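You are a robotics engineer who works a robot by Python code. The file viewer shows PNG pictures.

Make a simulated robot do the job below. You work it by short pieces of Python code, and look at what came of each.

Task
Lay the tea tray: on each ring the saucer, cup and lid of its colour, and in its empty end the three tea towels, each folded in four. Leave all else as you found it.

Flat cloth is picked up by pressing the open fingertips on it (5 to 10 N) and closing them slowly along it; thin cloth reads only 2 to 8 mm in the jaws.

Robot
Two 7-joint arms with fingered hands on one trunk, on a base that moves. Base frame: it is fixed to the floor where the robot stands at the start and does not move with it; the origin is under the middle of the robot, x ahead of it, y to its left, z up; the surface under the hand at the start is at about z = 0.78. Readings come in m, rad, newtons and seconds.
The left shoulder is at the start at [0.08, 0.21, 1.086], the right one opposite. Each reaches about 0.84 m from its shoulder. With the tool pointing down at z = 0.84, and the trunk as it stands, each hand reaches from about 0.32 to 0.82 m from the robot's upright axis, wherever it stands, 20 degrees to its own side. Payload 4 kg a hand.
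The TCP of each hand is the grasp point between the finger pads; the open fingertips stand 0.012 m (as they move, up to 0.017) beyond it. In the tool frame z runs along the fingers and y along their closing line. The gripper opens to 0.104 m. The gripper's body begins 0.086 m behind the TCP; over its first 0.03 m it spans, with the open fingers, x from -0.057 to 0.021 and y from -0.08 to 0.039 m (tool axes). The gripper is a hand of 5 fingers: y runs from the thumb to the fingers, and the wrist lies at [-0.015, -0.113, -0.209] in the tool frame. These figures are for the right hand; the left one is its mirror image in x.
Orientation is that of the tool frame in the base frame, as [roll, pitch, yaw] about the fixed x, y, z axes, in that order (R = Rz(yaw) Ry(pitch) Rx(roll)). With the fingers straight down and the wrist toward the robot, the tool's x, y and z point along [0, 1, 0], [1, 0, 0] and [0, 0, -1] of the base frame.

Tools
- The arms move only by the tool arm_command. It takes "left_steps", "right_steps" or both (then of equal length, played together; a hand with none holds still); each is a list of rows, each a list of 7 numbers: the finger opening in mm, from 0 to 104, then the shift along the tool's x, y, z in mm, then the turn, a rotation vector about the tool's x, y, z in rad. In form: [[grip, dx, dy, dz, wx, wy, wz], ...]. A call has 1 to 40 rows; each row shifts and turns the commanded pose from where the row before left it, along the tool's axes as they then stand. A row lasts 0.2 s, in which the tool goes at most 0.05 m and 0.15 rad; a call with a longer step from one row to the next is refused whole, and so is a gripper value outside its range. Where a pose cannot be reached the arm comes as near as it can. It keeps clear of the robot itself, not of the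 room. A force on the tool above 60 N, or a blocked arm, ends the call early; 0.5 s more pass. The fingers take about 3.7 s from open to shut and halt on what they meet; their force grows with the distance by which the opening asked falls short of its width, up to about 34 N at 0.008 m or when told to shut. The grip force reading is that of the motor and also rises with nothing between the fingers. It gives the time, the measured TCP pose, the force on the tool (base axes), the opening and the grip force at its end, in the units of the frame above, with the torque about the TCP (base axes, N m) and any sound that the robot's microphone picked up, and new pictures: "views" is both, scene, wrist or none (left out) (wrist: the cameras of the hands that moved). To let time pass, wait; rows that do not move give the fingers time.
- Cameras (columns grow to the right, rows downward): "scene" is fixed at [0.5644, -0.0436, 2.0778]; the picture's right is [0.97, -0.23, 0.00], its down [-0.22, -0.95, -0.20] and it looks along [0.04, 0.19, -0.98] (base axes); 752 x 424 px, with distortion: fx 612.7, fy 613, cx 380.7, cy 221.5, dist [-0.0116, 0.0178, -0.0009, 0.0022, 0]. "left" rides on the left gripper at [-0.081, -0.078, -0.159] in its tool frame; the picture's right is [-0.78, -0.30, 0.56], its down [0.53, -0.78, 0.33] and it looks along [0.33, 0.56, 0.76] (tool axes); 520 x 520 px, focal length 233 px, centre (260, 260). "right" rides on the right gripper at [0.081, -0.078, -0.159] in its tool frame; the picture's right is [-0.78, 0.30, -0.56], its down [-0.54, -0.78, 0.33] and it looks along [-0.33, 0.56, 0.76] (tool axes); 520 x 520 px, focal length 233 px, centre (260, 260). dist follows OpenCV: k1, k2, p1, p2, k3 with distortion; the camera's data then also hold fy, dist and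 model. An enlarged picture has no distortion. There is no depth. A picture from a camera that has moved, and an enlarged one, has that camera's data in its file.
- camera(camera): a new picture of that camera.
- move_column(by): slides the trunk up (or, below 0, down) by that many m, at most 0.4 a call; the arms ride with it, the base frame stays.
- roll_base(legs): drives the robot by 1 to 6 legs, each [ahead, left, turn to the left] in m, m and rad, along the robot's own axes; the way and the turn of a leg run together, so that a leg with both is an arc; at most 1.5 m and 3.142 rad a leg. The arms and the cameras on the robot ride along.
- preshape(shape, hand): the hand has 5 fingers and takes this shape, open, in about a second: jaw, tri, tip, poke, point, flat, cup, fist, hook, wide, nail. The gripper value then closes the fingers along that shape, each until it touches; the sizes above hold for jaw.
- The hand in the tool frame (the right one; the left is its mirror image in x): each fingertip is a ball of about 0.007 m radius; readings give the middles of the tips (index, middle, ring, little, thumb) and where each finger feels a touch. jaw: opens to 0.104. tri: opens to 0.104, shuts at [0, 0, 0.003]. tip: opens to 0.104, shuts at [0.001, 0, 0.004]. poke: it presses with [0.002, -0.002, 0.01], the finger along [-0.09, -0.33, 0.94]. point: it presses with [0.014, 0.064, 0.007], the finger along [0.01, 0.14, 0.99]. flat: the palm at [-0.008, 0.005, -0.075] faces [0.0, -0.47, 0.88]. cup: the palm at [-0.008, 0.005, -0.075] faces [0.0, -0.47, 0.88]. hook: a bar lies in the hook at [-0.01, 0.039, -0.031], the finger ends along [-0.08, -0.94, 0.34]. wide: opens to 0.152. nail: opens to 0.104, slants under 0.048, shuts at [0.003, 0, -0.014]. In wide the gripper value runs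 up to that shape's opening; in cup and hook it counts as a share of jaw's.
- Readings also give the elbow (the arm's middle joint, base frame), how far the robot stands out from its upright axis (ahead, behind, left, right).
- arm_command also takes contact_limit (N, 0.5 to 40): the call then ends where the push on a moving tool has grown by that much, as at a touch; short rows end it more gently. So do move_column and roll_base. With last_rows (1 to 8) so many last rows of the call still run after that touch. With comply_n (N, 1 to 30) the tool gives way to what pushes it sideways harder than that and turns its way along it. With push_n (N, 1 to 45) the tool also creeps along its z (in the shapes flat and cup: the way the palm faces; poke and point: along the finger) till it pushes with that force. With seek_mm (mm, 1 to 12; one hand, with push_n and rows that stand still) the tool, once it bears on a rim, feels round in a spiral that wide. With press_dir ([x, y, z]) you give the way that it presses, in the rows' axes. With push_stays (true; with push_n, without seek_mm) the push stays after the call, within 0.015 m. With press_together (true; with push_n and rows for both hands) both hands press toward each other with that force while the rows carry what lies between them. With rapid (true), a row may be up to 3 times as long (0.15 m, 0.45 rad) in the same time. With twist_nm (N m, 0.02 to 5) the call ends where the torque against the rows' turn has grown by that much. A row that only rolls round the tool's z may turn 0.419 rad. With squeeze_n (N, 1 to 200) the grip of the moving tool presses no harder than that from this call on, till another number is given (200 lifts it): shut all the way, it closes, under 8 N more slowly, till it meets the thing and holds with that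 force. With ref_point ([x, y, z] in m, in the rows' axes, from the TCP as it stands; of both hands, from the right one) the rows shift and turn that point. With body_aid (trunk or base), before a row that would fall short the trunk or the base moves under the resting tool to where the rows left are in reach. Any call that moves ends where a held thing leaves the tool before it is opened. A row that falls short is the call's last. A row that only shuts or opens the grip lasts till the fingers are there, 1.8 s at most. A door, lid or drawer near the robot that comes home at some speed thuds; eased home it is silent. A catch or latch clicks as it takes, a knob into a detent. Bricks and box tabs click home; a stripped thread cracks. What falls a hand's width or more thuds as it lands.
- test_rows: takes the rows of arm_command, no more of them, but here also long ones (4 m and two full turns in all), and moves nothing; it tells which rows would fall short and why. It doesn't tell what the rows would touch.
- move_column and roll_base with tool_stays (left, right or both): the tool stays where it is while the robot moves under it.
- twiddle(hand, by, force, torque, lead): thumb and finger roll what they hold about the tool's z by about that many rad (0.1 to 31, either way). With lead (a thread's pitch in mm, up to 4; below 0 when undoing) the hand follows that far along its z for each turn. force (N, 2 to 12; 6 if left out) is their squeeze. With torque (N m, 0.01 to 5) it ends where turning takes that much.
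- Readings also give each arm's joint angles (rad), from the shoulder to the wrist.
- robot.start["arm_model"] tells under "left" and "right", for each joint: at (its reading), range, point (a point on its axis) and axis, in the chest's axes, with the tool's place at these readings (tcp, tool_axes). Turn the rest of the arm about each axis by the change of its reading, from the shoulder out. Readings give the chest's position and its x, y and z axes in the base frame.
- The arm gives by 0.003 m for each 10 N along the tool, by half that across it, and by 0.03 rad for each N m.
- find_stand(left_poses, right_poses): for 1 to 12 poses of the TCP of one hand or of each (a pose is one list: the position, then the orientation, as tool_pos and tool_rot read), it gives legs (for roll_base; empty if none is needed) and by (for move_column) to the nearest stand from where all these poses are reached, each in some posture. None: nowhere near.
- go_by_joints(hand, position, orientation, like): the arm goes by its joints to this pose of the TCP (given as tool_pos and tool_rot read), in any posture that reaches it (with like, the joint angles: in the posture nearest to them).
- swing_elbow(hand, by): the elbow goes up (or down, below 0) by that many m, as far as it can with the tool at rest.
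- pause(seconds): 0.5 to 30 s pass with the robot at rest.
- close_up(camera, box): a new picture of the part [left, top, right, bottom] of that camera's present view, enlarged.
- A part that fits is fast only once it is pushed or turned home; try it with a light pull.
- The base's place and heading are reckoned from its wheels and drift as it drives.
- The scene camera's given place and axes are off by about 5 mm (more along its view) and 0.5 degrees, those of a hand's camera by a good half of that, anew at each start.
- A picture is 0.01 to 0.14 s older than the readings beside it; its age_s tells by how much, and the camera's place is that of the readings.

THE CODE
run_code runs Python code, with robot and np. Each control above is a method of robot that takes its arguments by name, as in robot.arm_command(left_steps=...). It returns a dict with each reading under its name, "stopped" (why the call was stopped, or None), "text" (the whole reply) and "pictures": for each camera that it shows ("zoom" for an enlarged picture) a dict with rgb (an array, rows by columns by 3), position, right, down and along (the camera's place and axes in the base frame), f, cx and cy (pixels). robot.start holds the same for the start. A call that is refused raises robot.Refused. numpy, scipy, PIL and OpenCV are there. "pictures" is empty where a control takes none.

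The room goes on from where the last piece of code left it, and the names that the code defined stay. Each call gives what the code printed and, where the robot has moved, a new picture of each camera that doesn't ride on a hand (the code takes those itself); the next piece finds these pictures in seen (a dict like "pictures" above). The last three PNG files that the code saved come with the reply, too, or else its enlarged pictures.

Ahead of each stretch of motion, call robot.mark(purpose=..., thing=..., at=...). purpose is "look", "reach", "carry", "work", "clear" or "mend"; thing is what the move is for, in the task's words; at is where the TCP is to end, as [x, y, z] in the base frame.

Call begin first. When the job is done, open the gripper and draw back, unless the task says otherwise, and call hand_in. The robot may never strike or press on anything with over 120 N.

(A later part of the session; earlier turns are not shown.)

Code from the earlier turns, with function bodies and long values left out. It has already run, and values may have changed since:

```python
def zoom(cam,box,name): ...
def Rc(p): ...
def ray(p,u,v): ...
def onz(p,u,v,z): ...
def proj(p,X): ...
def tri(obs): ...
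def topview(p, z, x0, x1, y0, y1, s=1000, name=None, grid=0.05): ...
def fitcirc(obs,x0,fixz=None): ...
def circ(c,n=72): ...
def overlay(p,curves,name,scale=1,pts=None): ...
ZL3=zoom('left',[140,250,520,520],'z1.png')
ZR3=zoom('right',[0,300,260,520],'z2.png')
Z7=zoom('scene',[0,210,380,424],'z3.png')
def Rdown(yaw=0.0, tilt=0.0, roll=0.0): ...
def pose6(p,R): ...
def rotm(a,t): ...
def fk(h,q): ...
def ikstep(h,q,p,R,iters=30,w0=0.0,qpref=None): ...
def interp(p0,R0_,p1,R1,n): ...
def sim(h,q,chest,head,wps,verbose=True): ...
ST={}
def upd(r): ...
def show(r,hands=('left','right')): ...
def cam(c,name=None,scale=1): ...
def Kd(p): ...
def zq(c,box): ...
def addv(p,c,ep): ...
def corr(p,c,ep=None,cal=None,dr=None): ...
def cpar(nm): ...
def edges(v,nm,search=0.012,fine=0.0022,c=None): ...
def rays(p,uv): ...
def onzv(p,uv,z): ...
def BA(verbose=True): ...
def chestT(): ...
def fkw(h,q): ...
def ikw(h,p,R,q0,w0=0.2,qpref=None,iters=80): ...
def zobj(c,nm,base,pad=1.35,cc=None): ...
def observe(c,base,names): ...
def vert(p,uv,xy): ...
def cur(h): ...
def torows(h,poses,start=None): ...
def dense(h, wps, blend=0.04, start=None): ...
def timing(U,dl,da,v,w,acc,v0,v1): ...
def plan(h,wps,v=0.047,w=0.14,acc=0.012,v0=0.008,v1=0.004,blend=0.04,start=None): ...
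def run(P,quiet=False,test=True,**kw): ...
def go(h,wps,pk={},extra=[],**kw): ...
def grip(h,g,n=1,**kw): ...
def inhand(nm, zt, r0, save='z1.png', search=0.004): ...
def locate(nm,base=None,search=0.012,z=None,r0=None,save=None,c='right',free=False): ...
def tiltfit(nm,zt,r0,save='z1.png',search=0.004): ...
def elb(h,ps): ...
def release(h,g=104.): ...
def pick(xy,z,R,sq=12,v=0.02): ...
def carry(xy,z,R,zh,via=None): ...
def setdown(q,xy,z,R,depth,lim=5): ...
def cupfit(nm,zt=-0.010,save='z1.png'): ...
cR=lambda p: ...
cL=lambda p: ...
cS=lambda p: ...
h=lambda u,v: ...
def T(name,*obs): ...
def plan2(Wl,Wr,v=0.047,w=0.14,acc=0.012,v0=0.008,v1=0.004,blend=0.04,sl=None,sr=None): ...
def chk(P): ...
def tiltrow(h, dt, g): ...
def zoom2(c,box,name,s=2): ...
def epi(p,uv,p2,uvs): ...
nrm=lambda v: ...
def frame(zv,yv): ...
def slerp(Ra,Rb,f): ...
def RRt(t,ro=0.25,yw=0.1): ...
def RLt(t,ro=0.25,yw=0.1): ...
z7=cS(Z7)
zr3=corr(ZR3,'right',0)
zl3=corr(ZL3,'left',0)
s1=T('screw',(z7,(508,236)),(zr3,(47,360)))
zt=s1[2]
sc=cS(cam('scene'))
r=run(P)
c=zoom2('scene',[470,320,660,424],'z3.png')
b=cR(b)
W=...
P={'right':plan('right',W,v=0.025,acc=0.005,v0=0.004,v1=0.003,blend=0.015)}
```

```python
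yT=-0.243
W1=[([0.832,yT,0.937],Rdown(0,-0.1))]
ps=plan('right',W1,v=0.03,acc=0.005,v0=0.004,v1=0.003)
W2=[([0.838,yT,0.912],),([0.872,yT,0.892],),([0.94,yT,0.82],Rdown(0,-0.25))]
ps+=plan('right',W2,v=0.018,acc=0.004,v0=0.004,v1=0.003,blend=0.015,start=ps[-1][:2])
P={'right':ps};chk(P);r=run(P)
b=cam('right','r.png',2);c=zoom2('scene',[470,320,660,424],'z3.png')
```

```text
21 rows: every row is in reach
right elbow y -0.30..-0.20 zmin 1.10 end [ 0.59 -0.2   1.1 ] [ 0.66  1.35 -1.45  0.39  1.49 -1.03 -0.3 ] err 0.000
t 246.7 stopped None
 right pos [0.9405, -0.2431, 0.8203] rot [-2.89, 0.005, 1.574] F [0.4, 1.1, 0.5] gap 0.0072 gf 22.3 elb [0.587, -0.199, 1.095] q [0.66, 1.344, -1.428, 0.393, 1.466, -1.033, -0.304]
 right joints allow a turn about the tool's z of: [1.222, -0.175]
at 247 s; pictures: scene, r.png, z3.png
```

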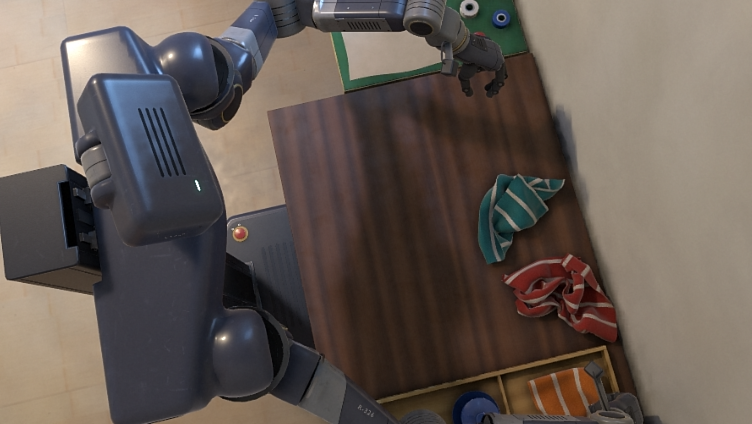

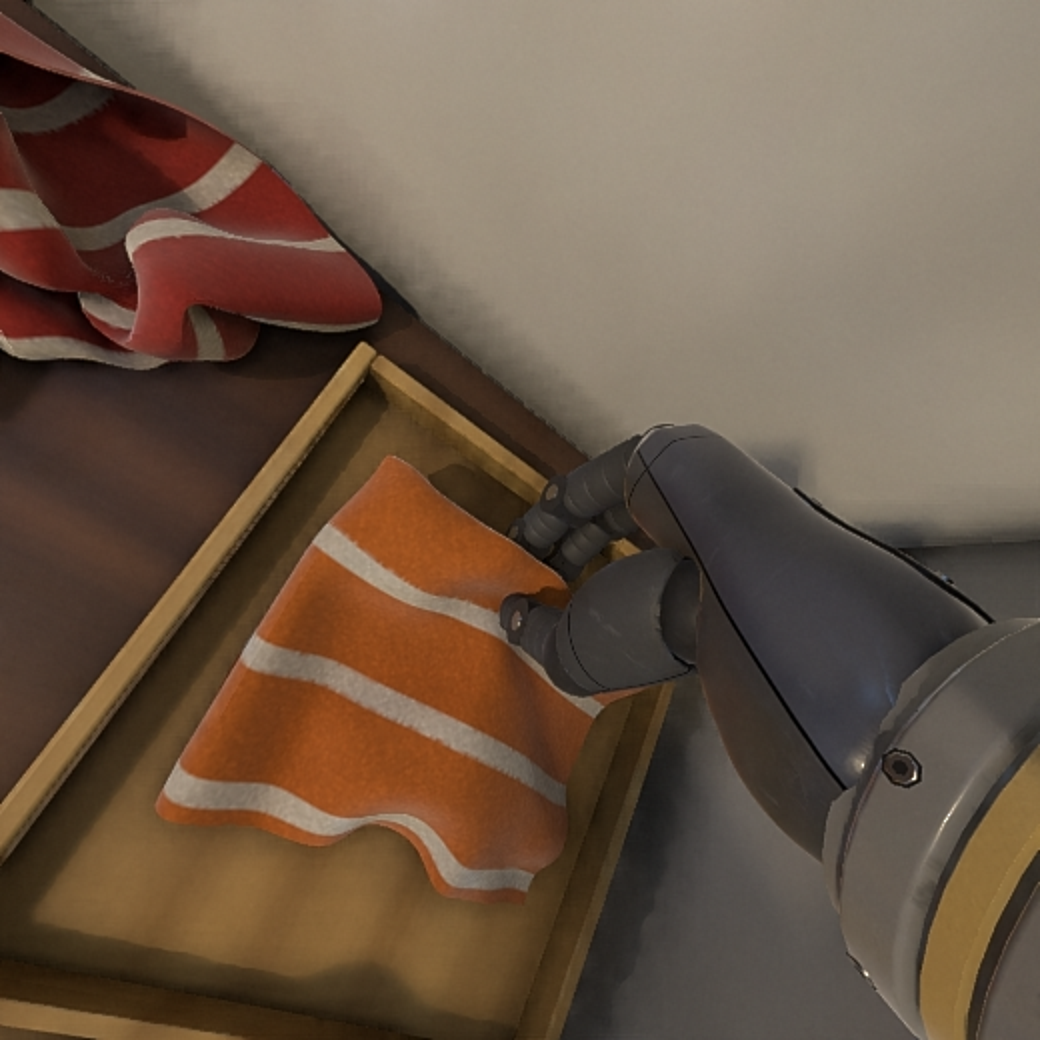

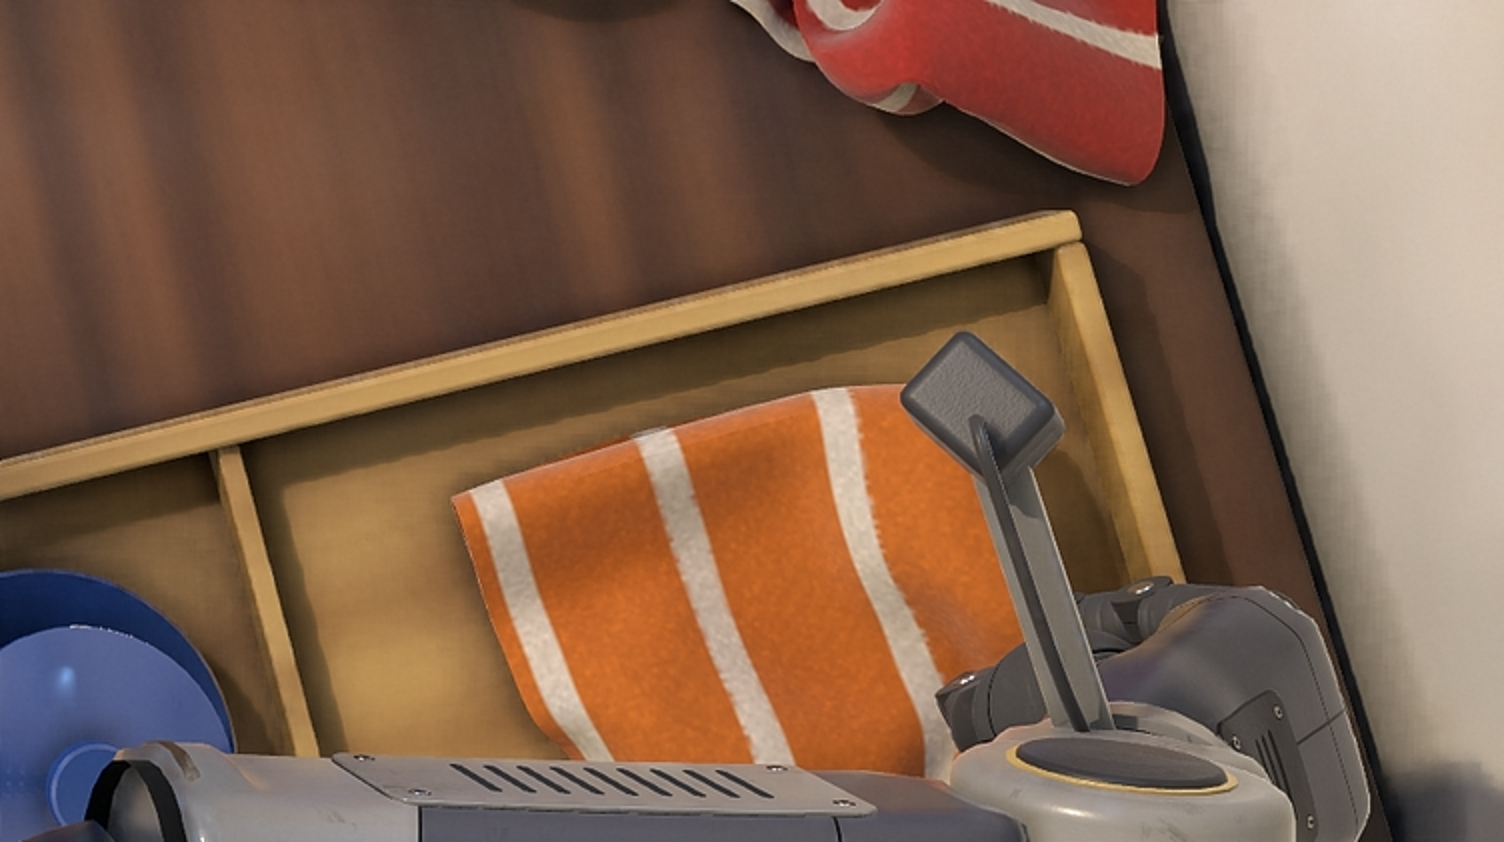

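```python
robot.mark(purpose='clear',thing='orange tea towel',at=[0.93,-0.2,0.92])
release('right',30)
b=zoom2('right',[60,200,360,500],'z1.png')
W=[([0.955,yT,0.83],Rdown(0,-0.12)),([0.955,yT+0.005,0.87],Rdown(0,0.0)),([0.90,-0.15,0.93],Rdown(0.0,0.1,0.2))]
P={'right':plan('right',W,v=0.03,acc=0.005,v0=0.005,blend=0.02)};chk(P);r=run(P)
b=cam('right','r.png',2);c=zoom2('scene',[470,320,660,424],'z3.png')
```

```text
opened 0.0309 None None
11 rows: every row is in reach
right elbow y -0.28..-0.21 zmin 1.09 end [ 0.48 -0.28  1.09] [ 1.13  1.33 -1.43  1.34  1.35 -0.88  0.23] err 0.000
t 250.9 stopped None
 right pos [0.8999, -0.1505, 0.9295] rot [3.042, -0.205, 1.586] F [0.3, -0.2, 0.0] gap 0.0309 gf 0.0 elb [0.473, -0.279, 1.095] q [1.14, 1.342, -1.44, 1.335, 1.367, -0.873, 0.225]
 right joints allow a turn about the tool's z of: [2.443, -1.396]
at 251 s; pictures: scene, z1.png, r.png, z3.png
```

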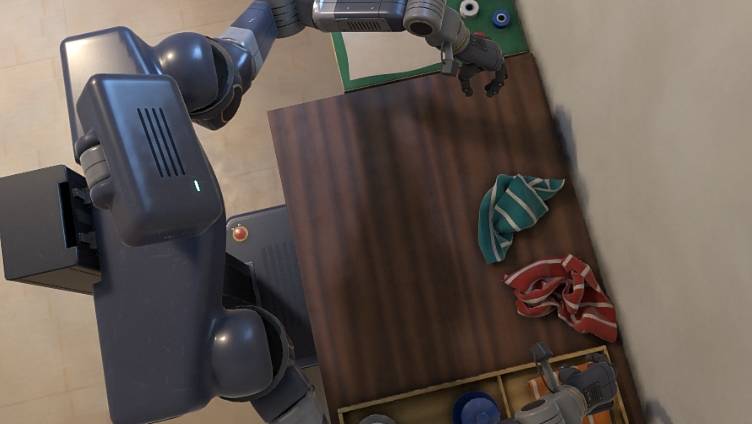

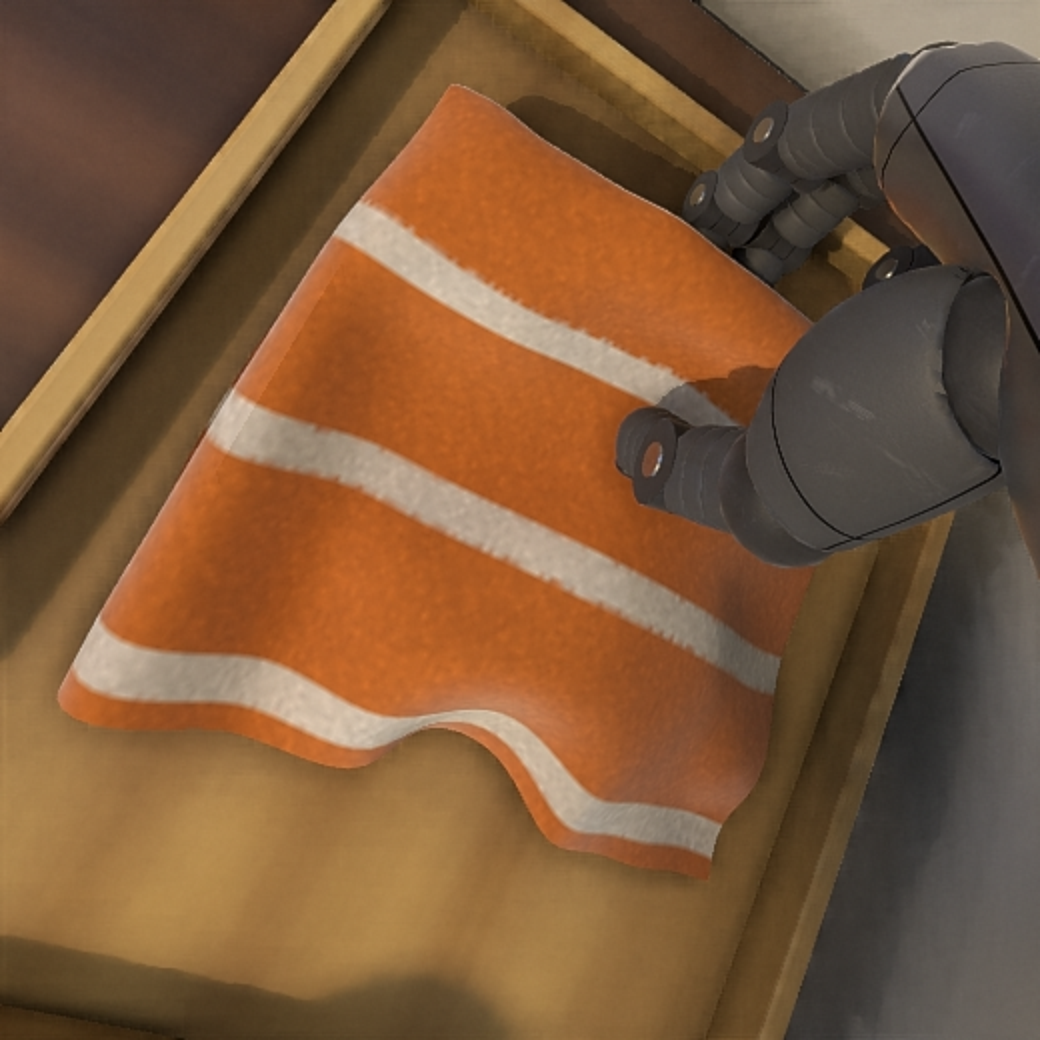

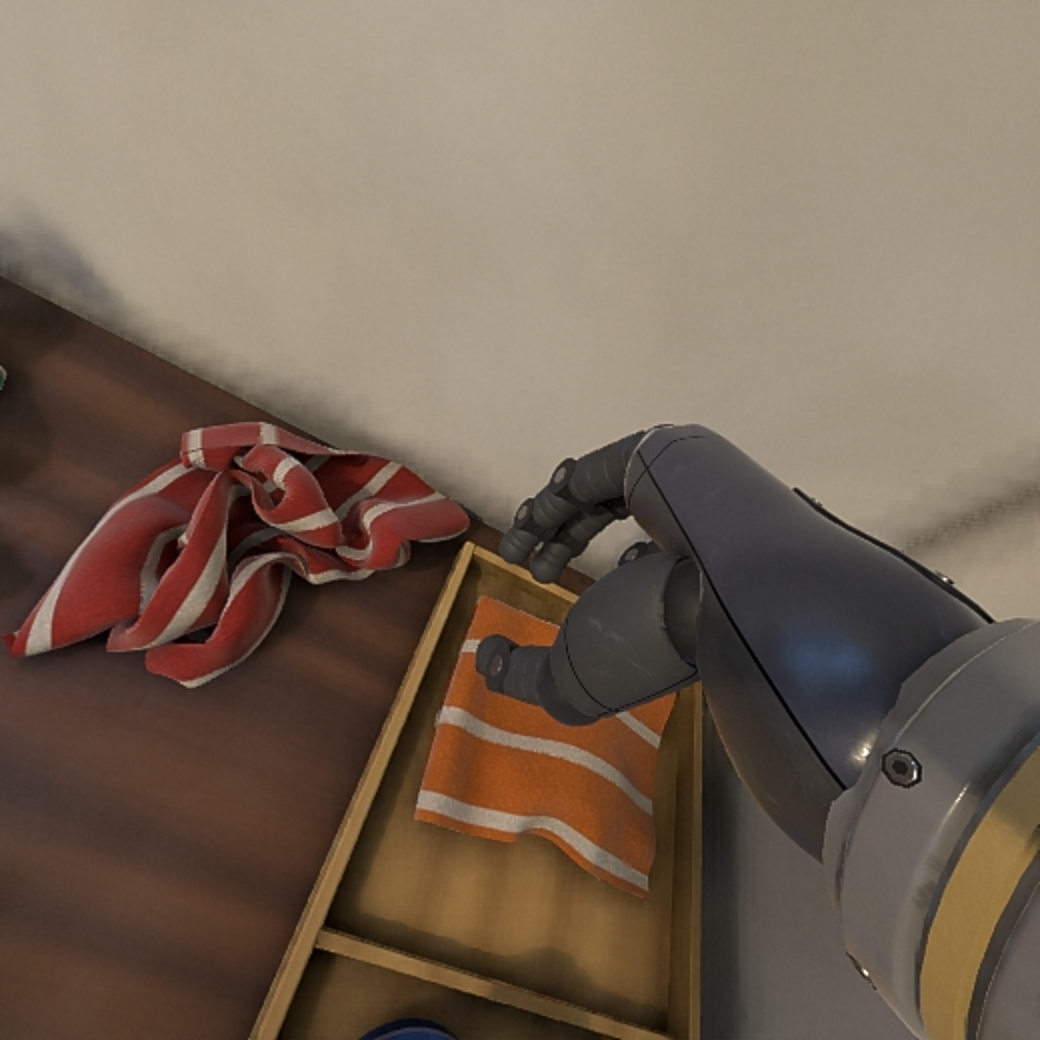

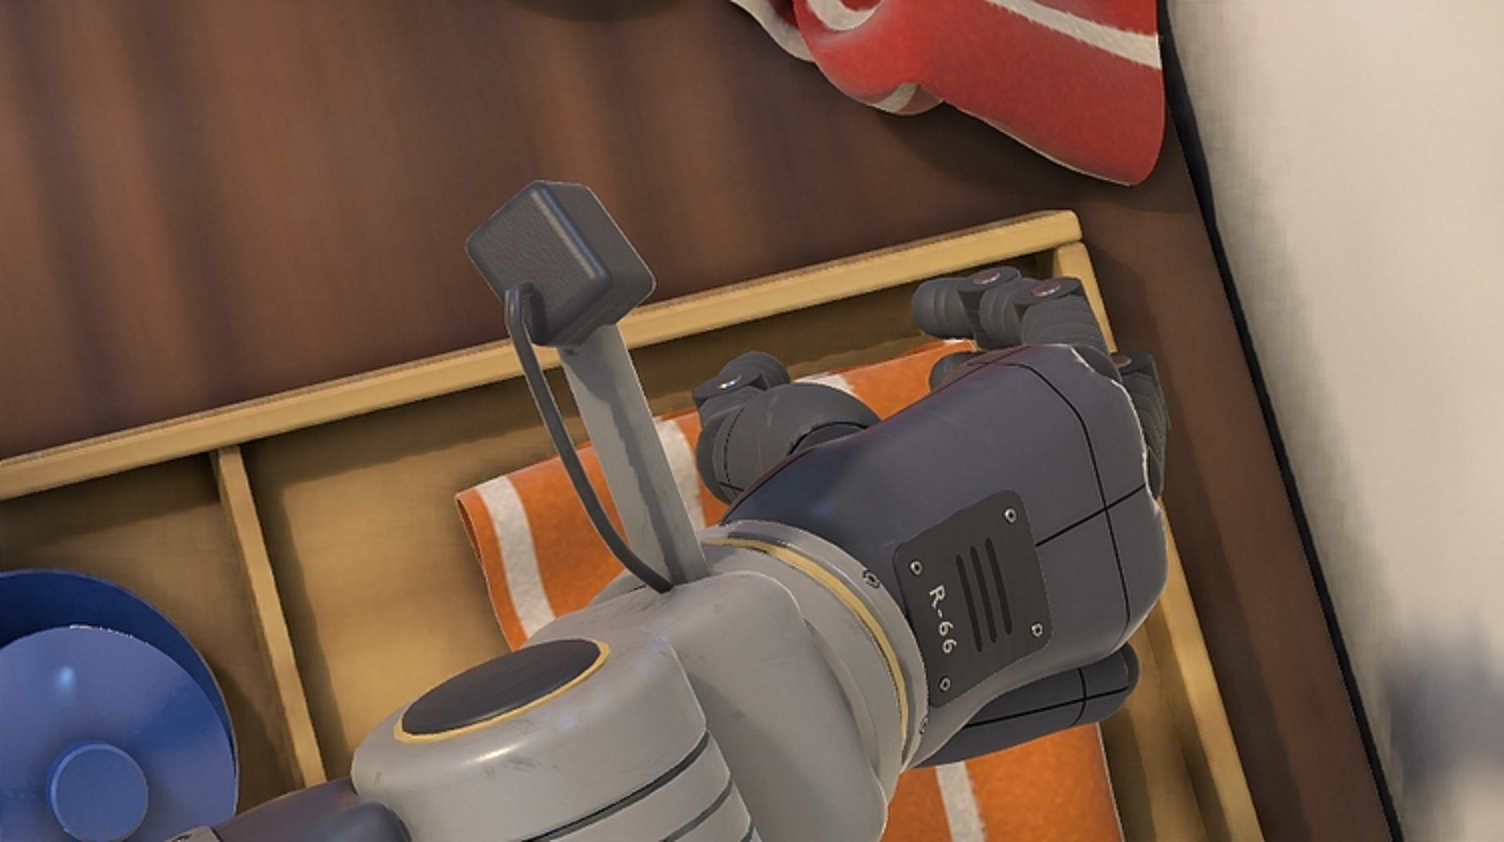

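```python
b=zoom2('right',[190,280,350,460],'z1.png');b2=zoom2('right',[195,335,285,425],'z2.png');a=cam('left','l.png',2)
```

```text
at 251 s; pictures: z1.png, z2.png, l.png
```

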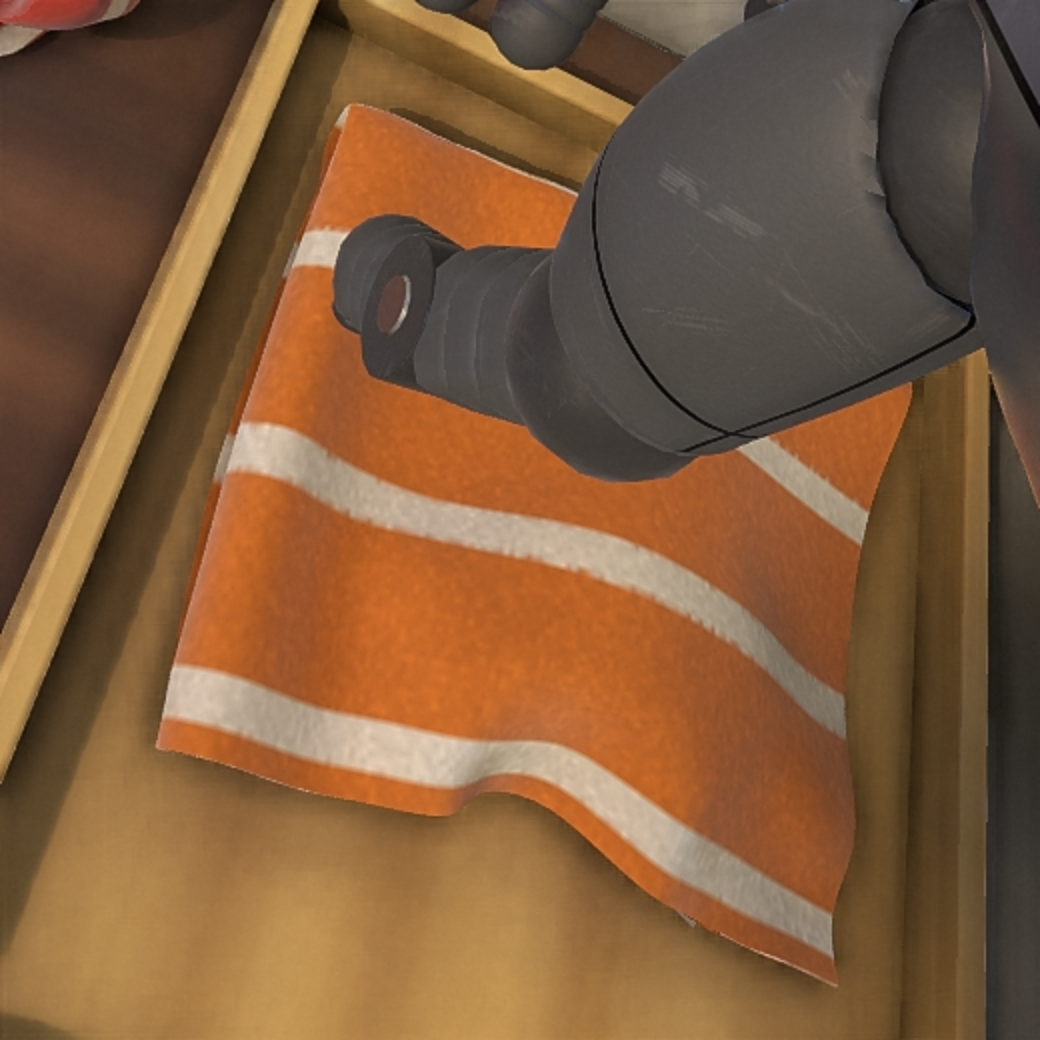

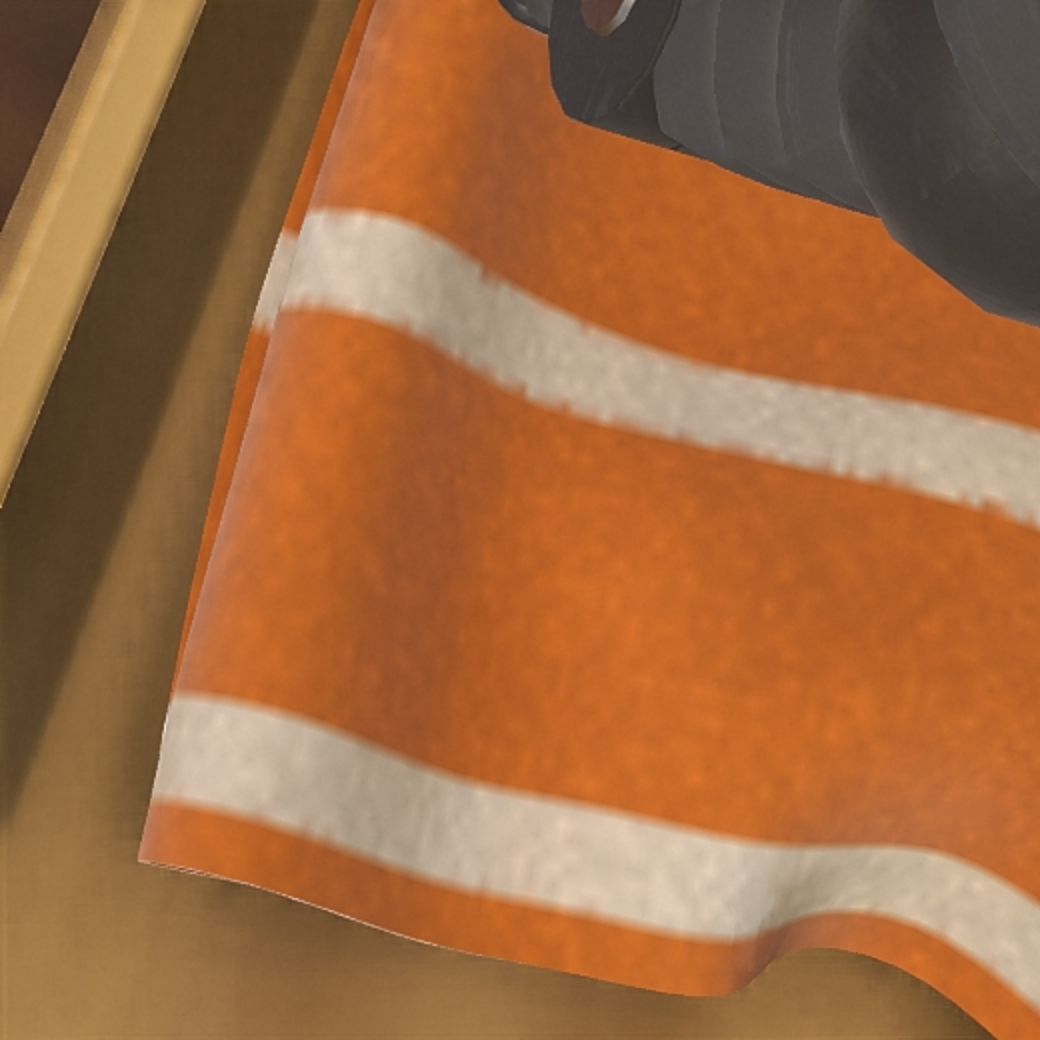

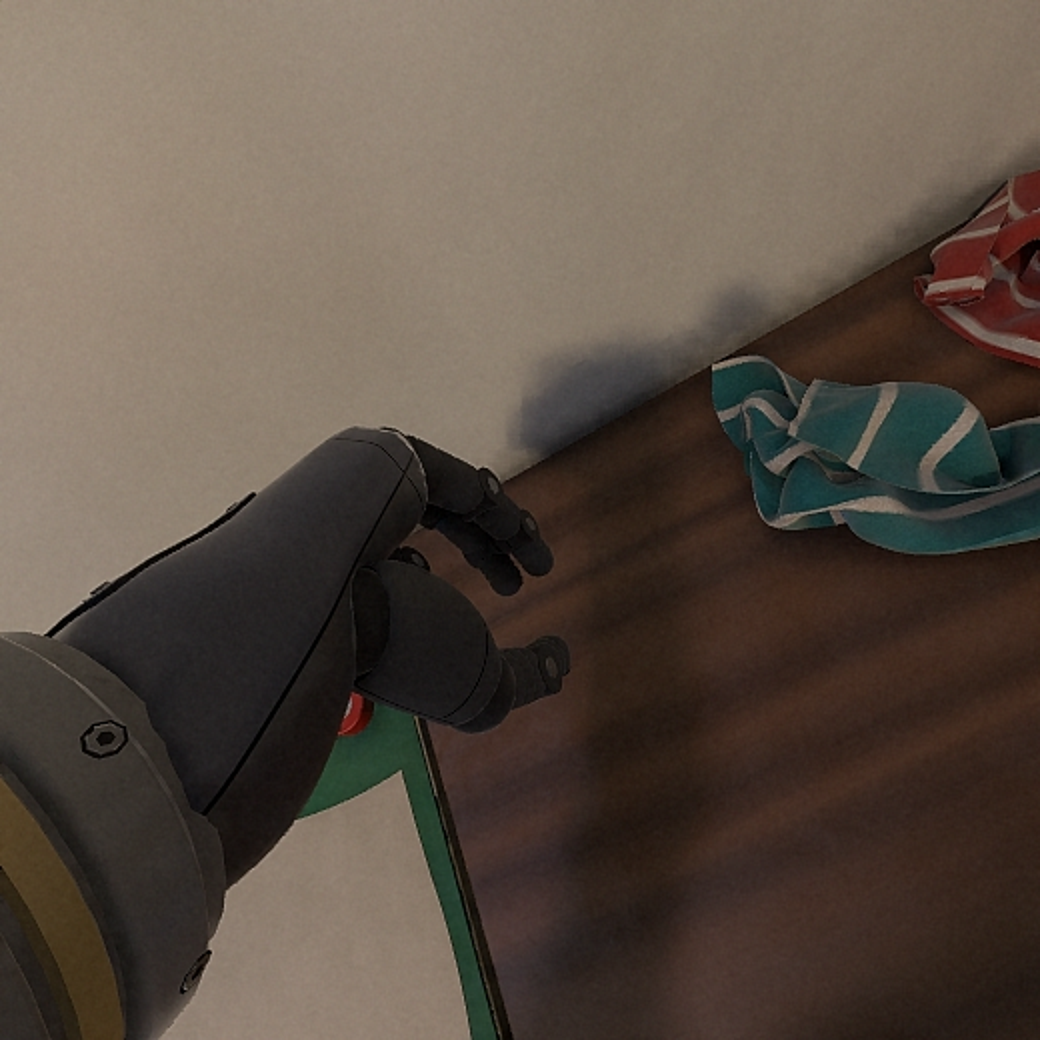

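```python
topview(b,0.797,0.77,1.01,-0.37,-0.13,4000,grid=0.02,name='t1.png')
b3=zoom2('right',[265,395,335,465],'z2.png')
for uv in [(157,748),(837,987),(693,925),(350,103),(912,385)]: print(uv,onz(b,*h(*uv),0.795).round(3))
```

```text
(157, 748) [ 0.83  -0.175  0.795]
(837, 987) [ 0.832 -0.33   0.795]
(693, 925) [ 0.833 -0.294  0.795]
(350, 103) [ 0.971 -0.167  0.795]
(912, 385) [ 0.967 -0.342  0.795]
at 251 s; pictures: t1.png, z2.png
```

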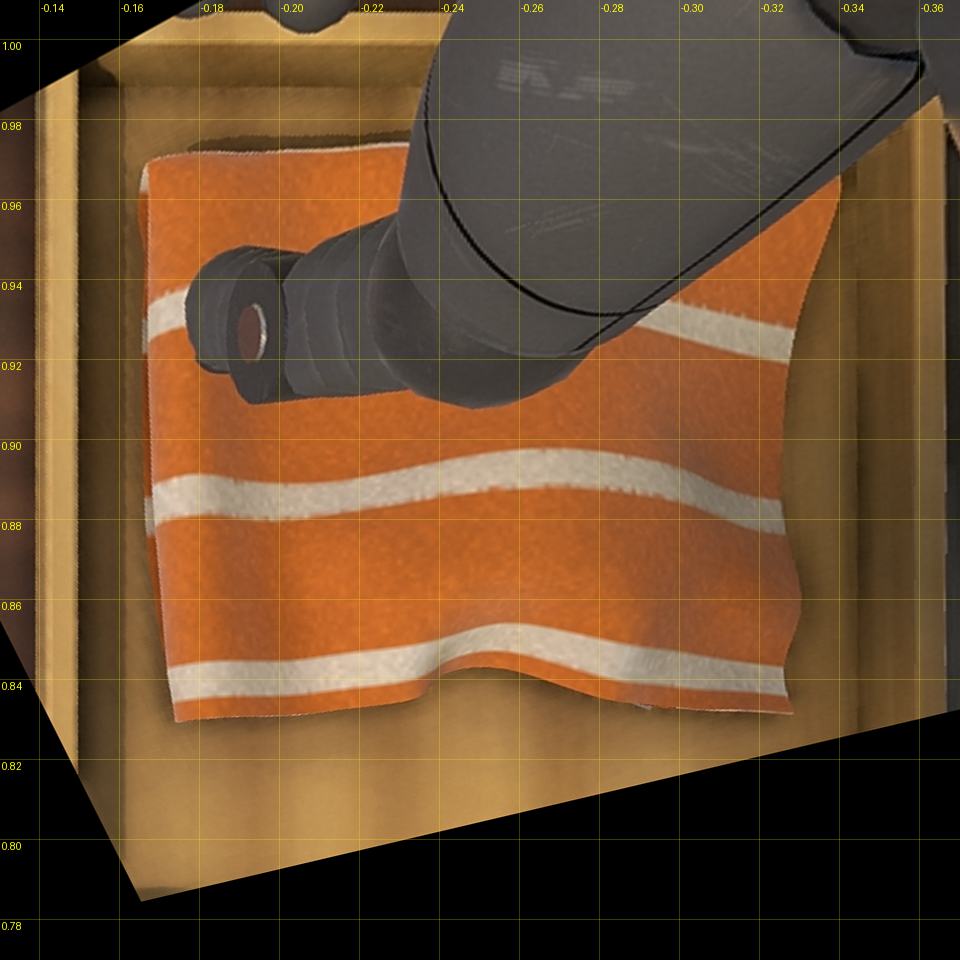

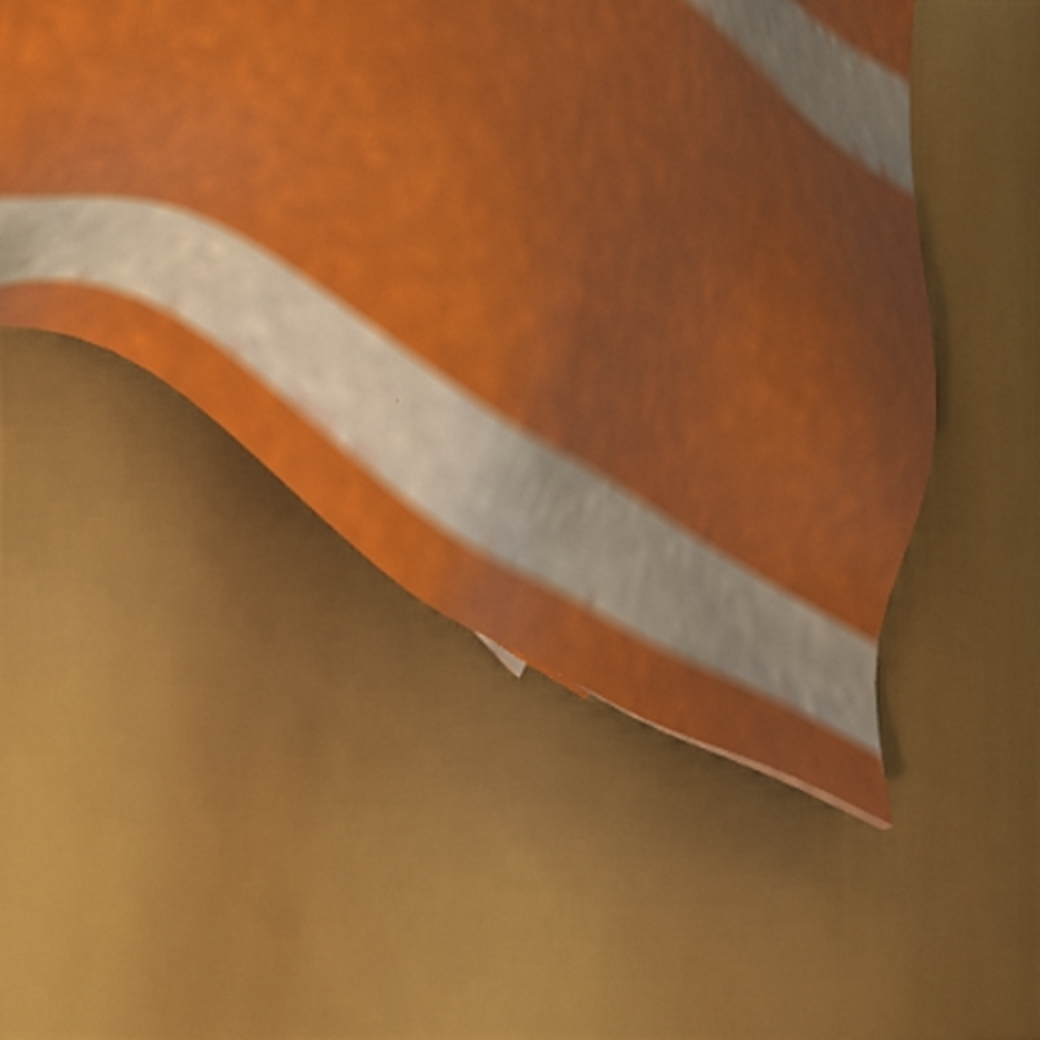

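```python
import inspect
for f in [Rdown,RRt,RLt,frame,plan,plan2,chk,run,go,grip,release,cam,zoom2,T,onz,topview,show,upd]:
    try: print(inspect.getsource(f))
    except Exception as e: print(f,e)
print(h)
S=cam('scene','s.png',2)
L=cam('left','l.png',2)
R=cam('right','r.png',2)
```

```text
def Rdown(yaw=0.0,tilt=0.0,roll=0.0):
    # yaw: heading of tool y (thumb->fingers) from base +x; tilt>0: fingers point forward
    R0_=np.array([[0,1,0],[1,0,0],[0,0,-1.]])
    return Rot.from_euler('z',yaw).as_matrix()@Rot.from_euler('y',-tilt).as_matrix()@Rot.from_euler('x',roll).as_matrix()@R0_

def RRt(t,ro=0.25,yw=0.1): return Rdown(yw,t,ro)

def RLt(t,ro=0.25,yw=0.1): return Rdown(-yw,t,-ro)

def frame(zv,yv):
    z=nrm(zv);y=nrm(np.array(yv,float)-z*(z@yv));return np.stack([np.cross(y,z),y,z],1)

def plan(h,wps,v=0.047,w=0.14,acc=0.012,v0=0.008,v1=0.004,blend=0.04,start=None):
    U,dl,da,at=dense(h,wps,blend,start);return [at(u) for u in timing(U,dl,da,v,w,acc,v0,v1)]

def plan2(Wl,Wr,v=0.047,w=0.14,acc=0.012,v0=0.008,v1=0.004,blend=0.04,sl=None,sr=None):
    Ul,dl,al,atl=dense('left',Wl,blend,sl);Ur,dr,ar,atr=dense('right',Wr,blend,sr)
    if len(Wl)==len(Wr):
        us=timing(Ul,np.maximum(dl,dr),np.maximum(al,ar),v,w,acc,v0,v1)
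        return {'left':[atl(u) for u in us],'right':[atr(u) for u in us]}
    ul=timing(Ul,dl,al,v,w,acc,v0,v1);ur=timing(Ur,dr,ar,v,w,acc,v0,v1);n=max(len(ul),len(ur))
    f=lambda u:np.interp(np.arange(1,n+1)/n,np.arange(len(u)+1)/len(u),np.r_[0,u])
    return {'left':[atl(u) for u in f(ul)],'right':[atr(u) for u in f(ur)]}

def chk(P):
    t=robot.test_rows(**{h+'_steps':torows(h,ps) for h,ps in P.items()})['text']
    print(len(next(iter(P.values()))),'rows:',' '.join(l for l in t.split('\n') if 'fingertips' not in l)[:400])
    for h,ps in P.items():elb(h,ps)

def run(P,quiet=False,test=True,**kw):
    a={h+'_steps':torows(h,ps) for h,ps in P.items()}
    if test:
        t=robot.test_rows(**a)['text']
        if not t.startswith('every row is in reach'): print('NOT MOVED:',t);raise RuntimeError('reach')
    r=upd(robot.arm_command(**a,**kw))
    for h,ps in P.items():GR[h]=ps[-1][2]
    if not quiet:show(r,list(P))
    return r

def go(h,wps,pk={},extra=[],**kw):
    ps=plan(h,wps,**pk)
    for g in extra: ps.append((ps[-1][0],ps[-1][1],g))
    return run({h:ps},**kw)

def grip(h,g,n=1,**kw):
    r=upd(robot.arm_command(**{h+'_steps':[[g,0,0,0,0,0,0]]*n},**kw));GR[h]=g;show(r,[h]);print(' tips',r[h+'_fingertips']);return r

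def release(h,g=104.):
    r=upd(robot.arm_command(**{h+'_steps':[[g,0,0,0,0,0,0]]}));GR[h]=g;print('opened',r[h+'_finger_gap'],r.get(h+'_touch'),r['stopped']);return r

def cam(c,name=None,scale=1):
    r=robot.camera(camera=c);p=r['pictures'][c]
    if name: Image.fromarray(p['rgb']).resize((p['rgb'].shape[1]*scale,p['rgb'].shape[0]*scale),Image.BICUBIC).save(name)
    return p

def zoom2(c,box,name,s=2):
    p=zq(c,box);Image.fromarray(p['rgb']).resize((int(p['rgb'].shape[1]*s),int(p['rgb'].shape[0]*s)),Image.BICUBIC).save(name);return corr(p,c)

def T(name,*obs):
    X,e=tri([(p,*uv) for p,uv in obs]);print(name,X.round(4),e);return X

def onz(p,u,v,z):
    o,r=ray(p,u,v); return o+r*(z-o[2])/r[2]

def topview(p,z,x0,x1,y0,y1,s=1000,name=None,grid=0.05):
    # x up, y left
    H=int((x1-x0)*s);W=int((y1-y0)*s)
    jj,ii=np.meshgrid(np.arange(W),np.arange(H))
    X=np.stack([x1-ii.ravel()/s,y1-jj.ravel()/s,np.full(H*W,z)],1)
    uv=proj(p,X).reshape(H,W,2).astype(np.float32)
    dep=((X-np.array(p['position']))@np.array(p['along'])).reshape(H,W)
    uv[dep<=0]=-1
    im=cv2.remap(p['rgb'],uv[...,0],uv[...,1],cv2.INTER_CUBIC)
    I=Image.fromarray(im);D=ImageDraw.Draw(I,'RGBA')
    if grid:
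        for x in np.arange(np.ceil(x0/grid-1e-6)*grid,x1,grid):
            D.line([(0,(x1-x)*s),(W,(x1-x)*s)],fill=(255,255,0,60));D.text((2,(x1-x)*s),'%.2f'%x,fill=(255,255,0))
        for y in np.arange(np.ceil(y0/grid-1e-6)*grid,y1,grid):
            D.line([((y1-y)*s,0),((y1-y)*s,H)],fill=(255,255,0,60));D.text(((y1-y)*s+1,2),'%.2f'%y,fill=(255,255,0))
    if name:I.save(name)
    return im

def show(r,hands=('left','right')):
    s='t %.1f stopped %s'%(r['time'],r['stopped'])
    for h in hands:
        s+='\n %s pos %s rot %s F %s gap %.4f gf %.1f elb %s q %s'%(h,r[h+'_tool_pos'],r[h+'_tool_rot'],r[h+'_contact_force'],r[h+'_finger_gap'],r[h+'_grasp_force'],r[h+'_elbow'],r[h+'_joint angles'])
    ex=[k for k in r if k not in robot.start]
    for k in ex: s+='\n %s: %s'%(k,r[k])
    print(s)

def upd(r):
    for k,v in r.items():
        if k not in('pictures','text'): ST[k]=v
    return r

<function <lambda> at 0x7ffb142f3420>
at 251 s; pictures: s.png, l.png, r.png
```

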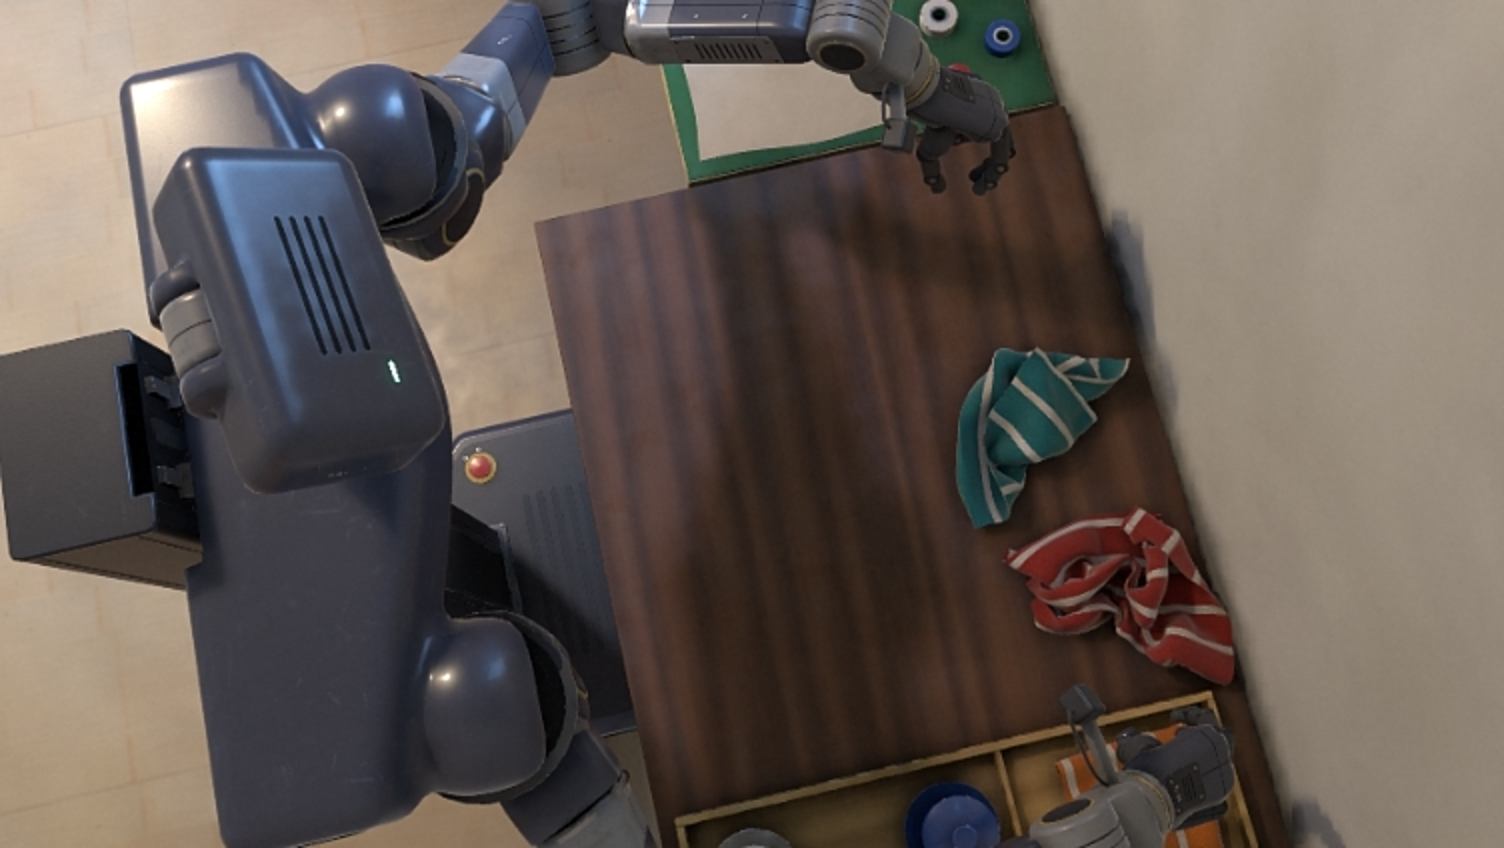

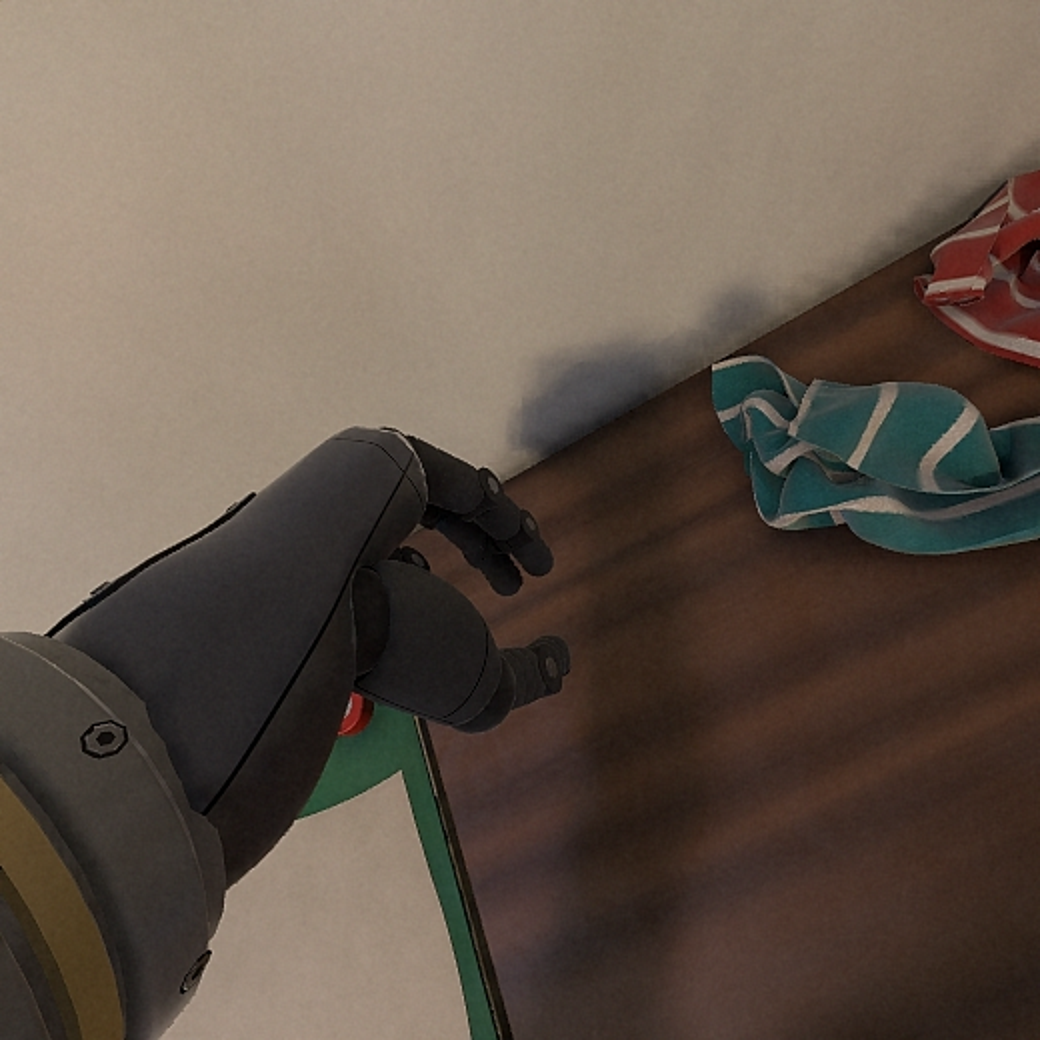

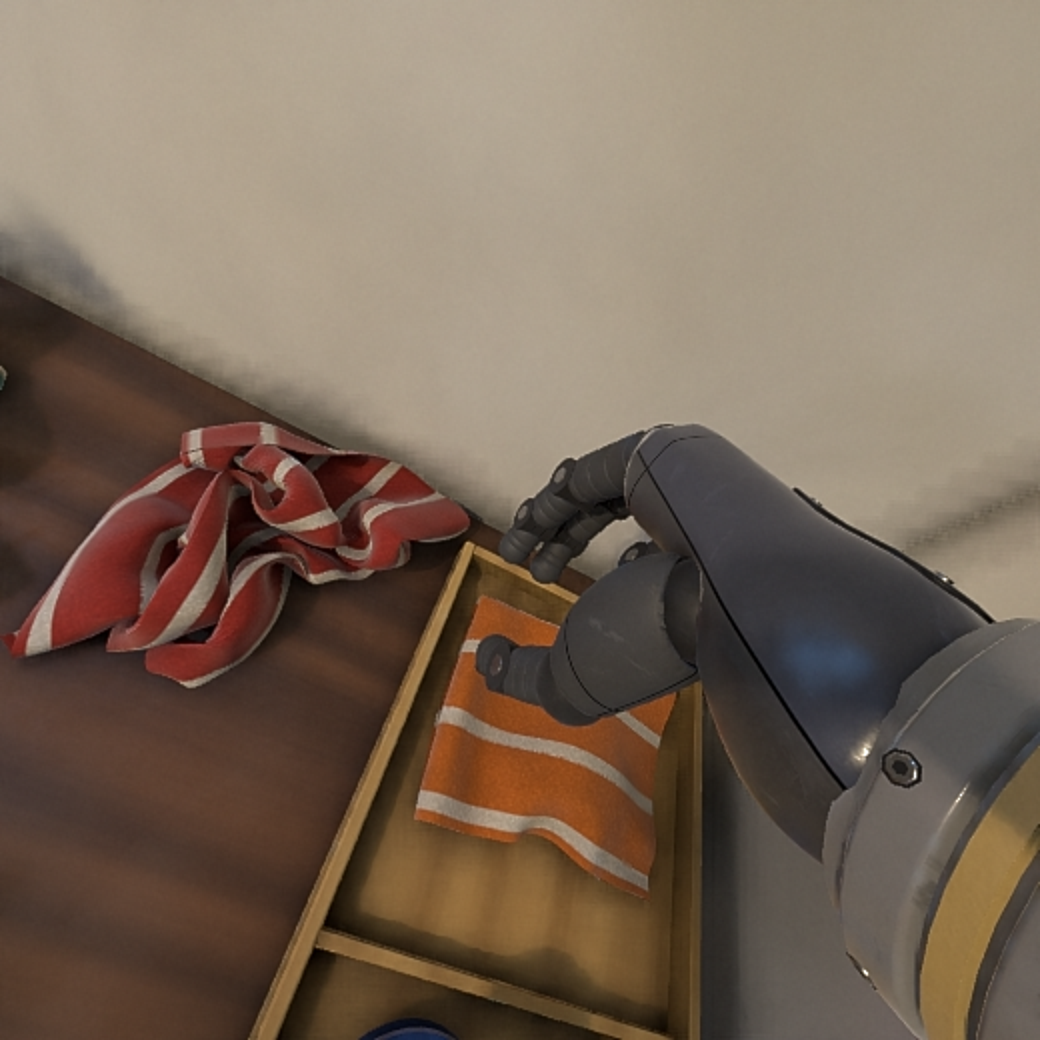

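```python
zS=zoom2('scene',[460,150,600,280],'a.png',1.5)
zL=zoom2('left',[345,150,520,325],'b.png')
zR=zoom2('right',[190,290,370,470],'c.png')
print(zS['rgb'].shape,zL['rgb'].shape)
print(ST['left_fingertips'],ST['left_tool_pos'],ST['left_tool_rot'])
```

```text
(421, 752, 3) (520, 520, 3)
[[-0.0093, 0.0187, 0.0041], [0.0085, 0.0182, 0.0041], [0.0249, -0.0071, -0.0561], [0.037, -0.0082, -0.0623], [-0.0001, -0.0199, 0.0032]] [0.8621, 0.4103, 0.9194] [-3.14, 0.299, 1.474]
at 251 s; pictures: a.png, b.png, c.png
```

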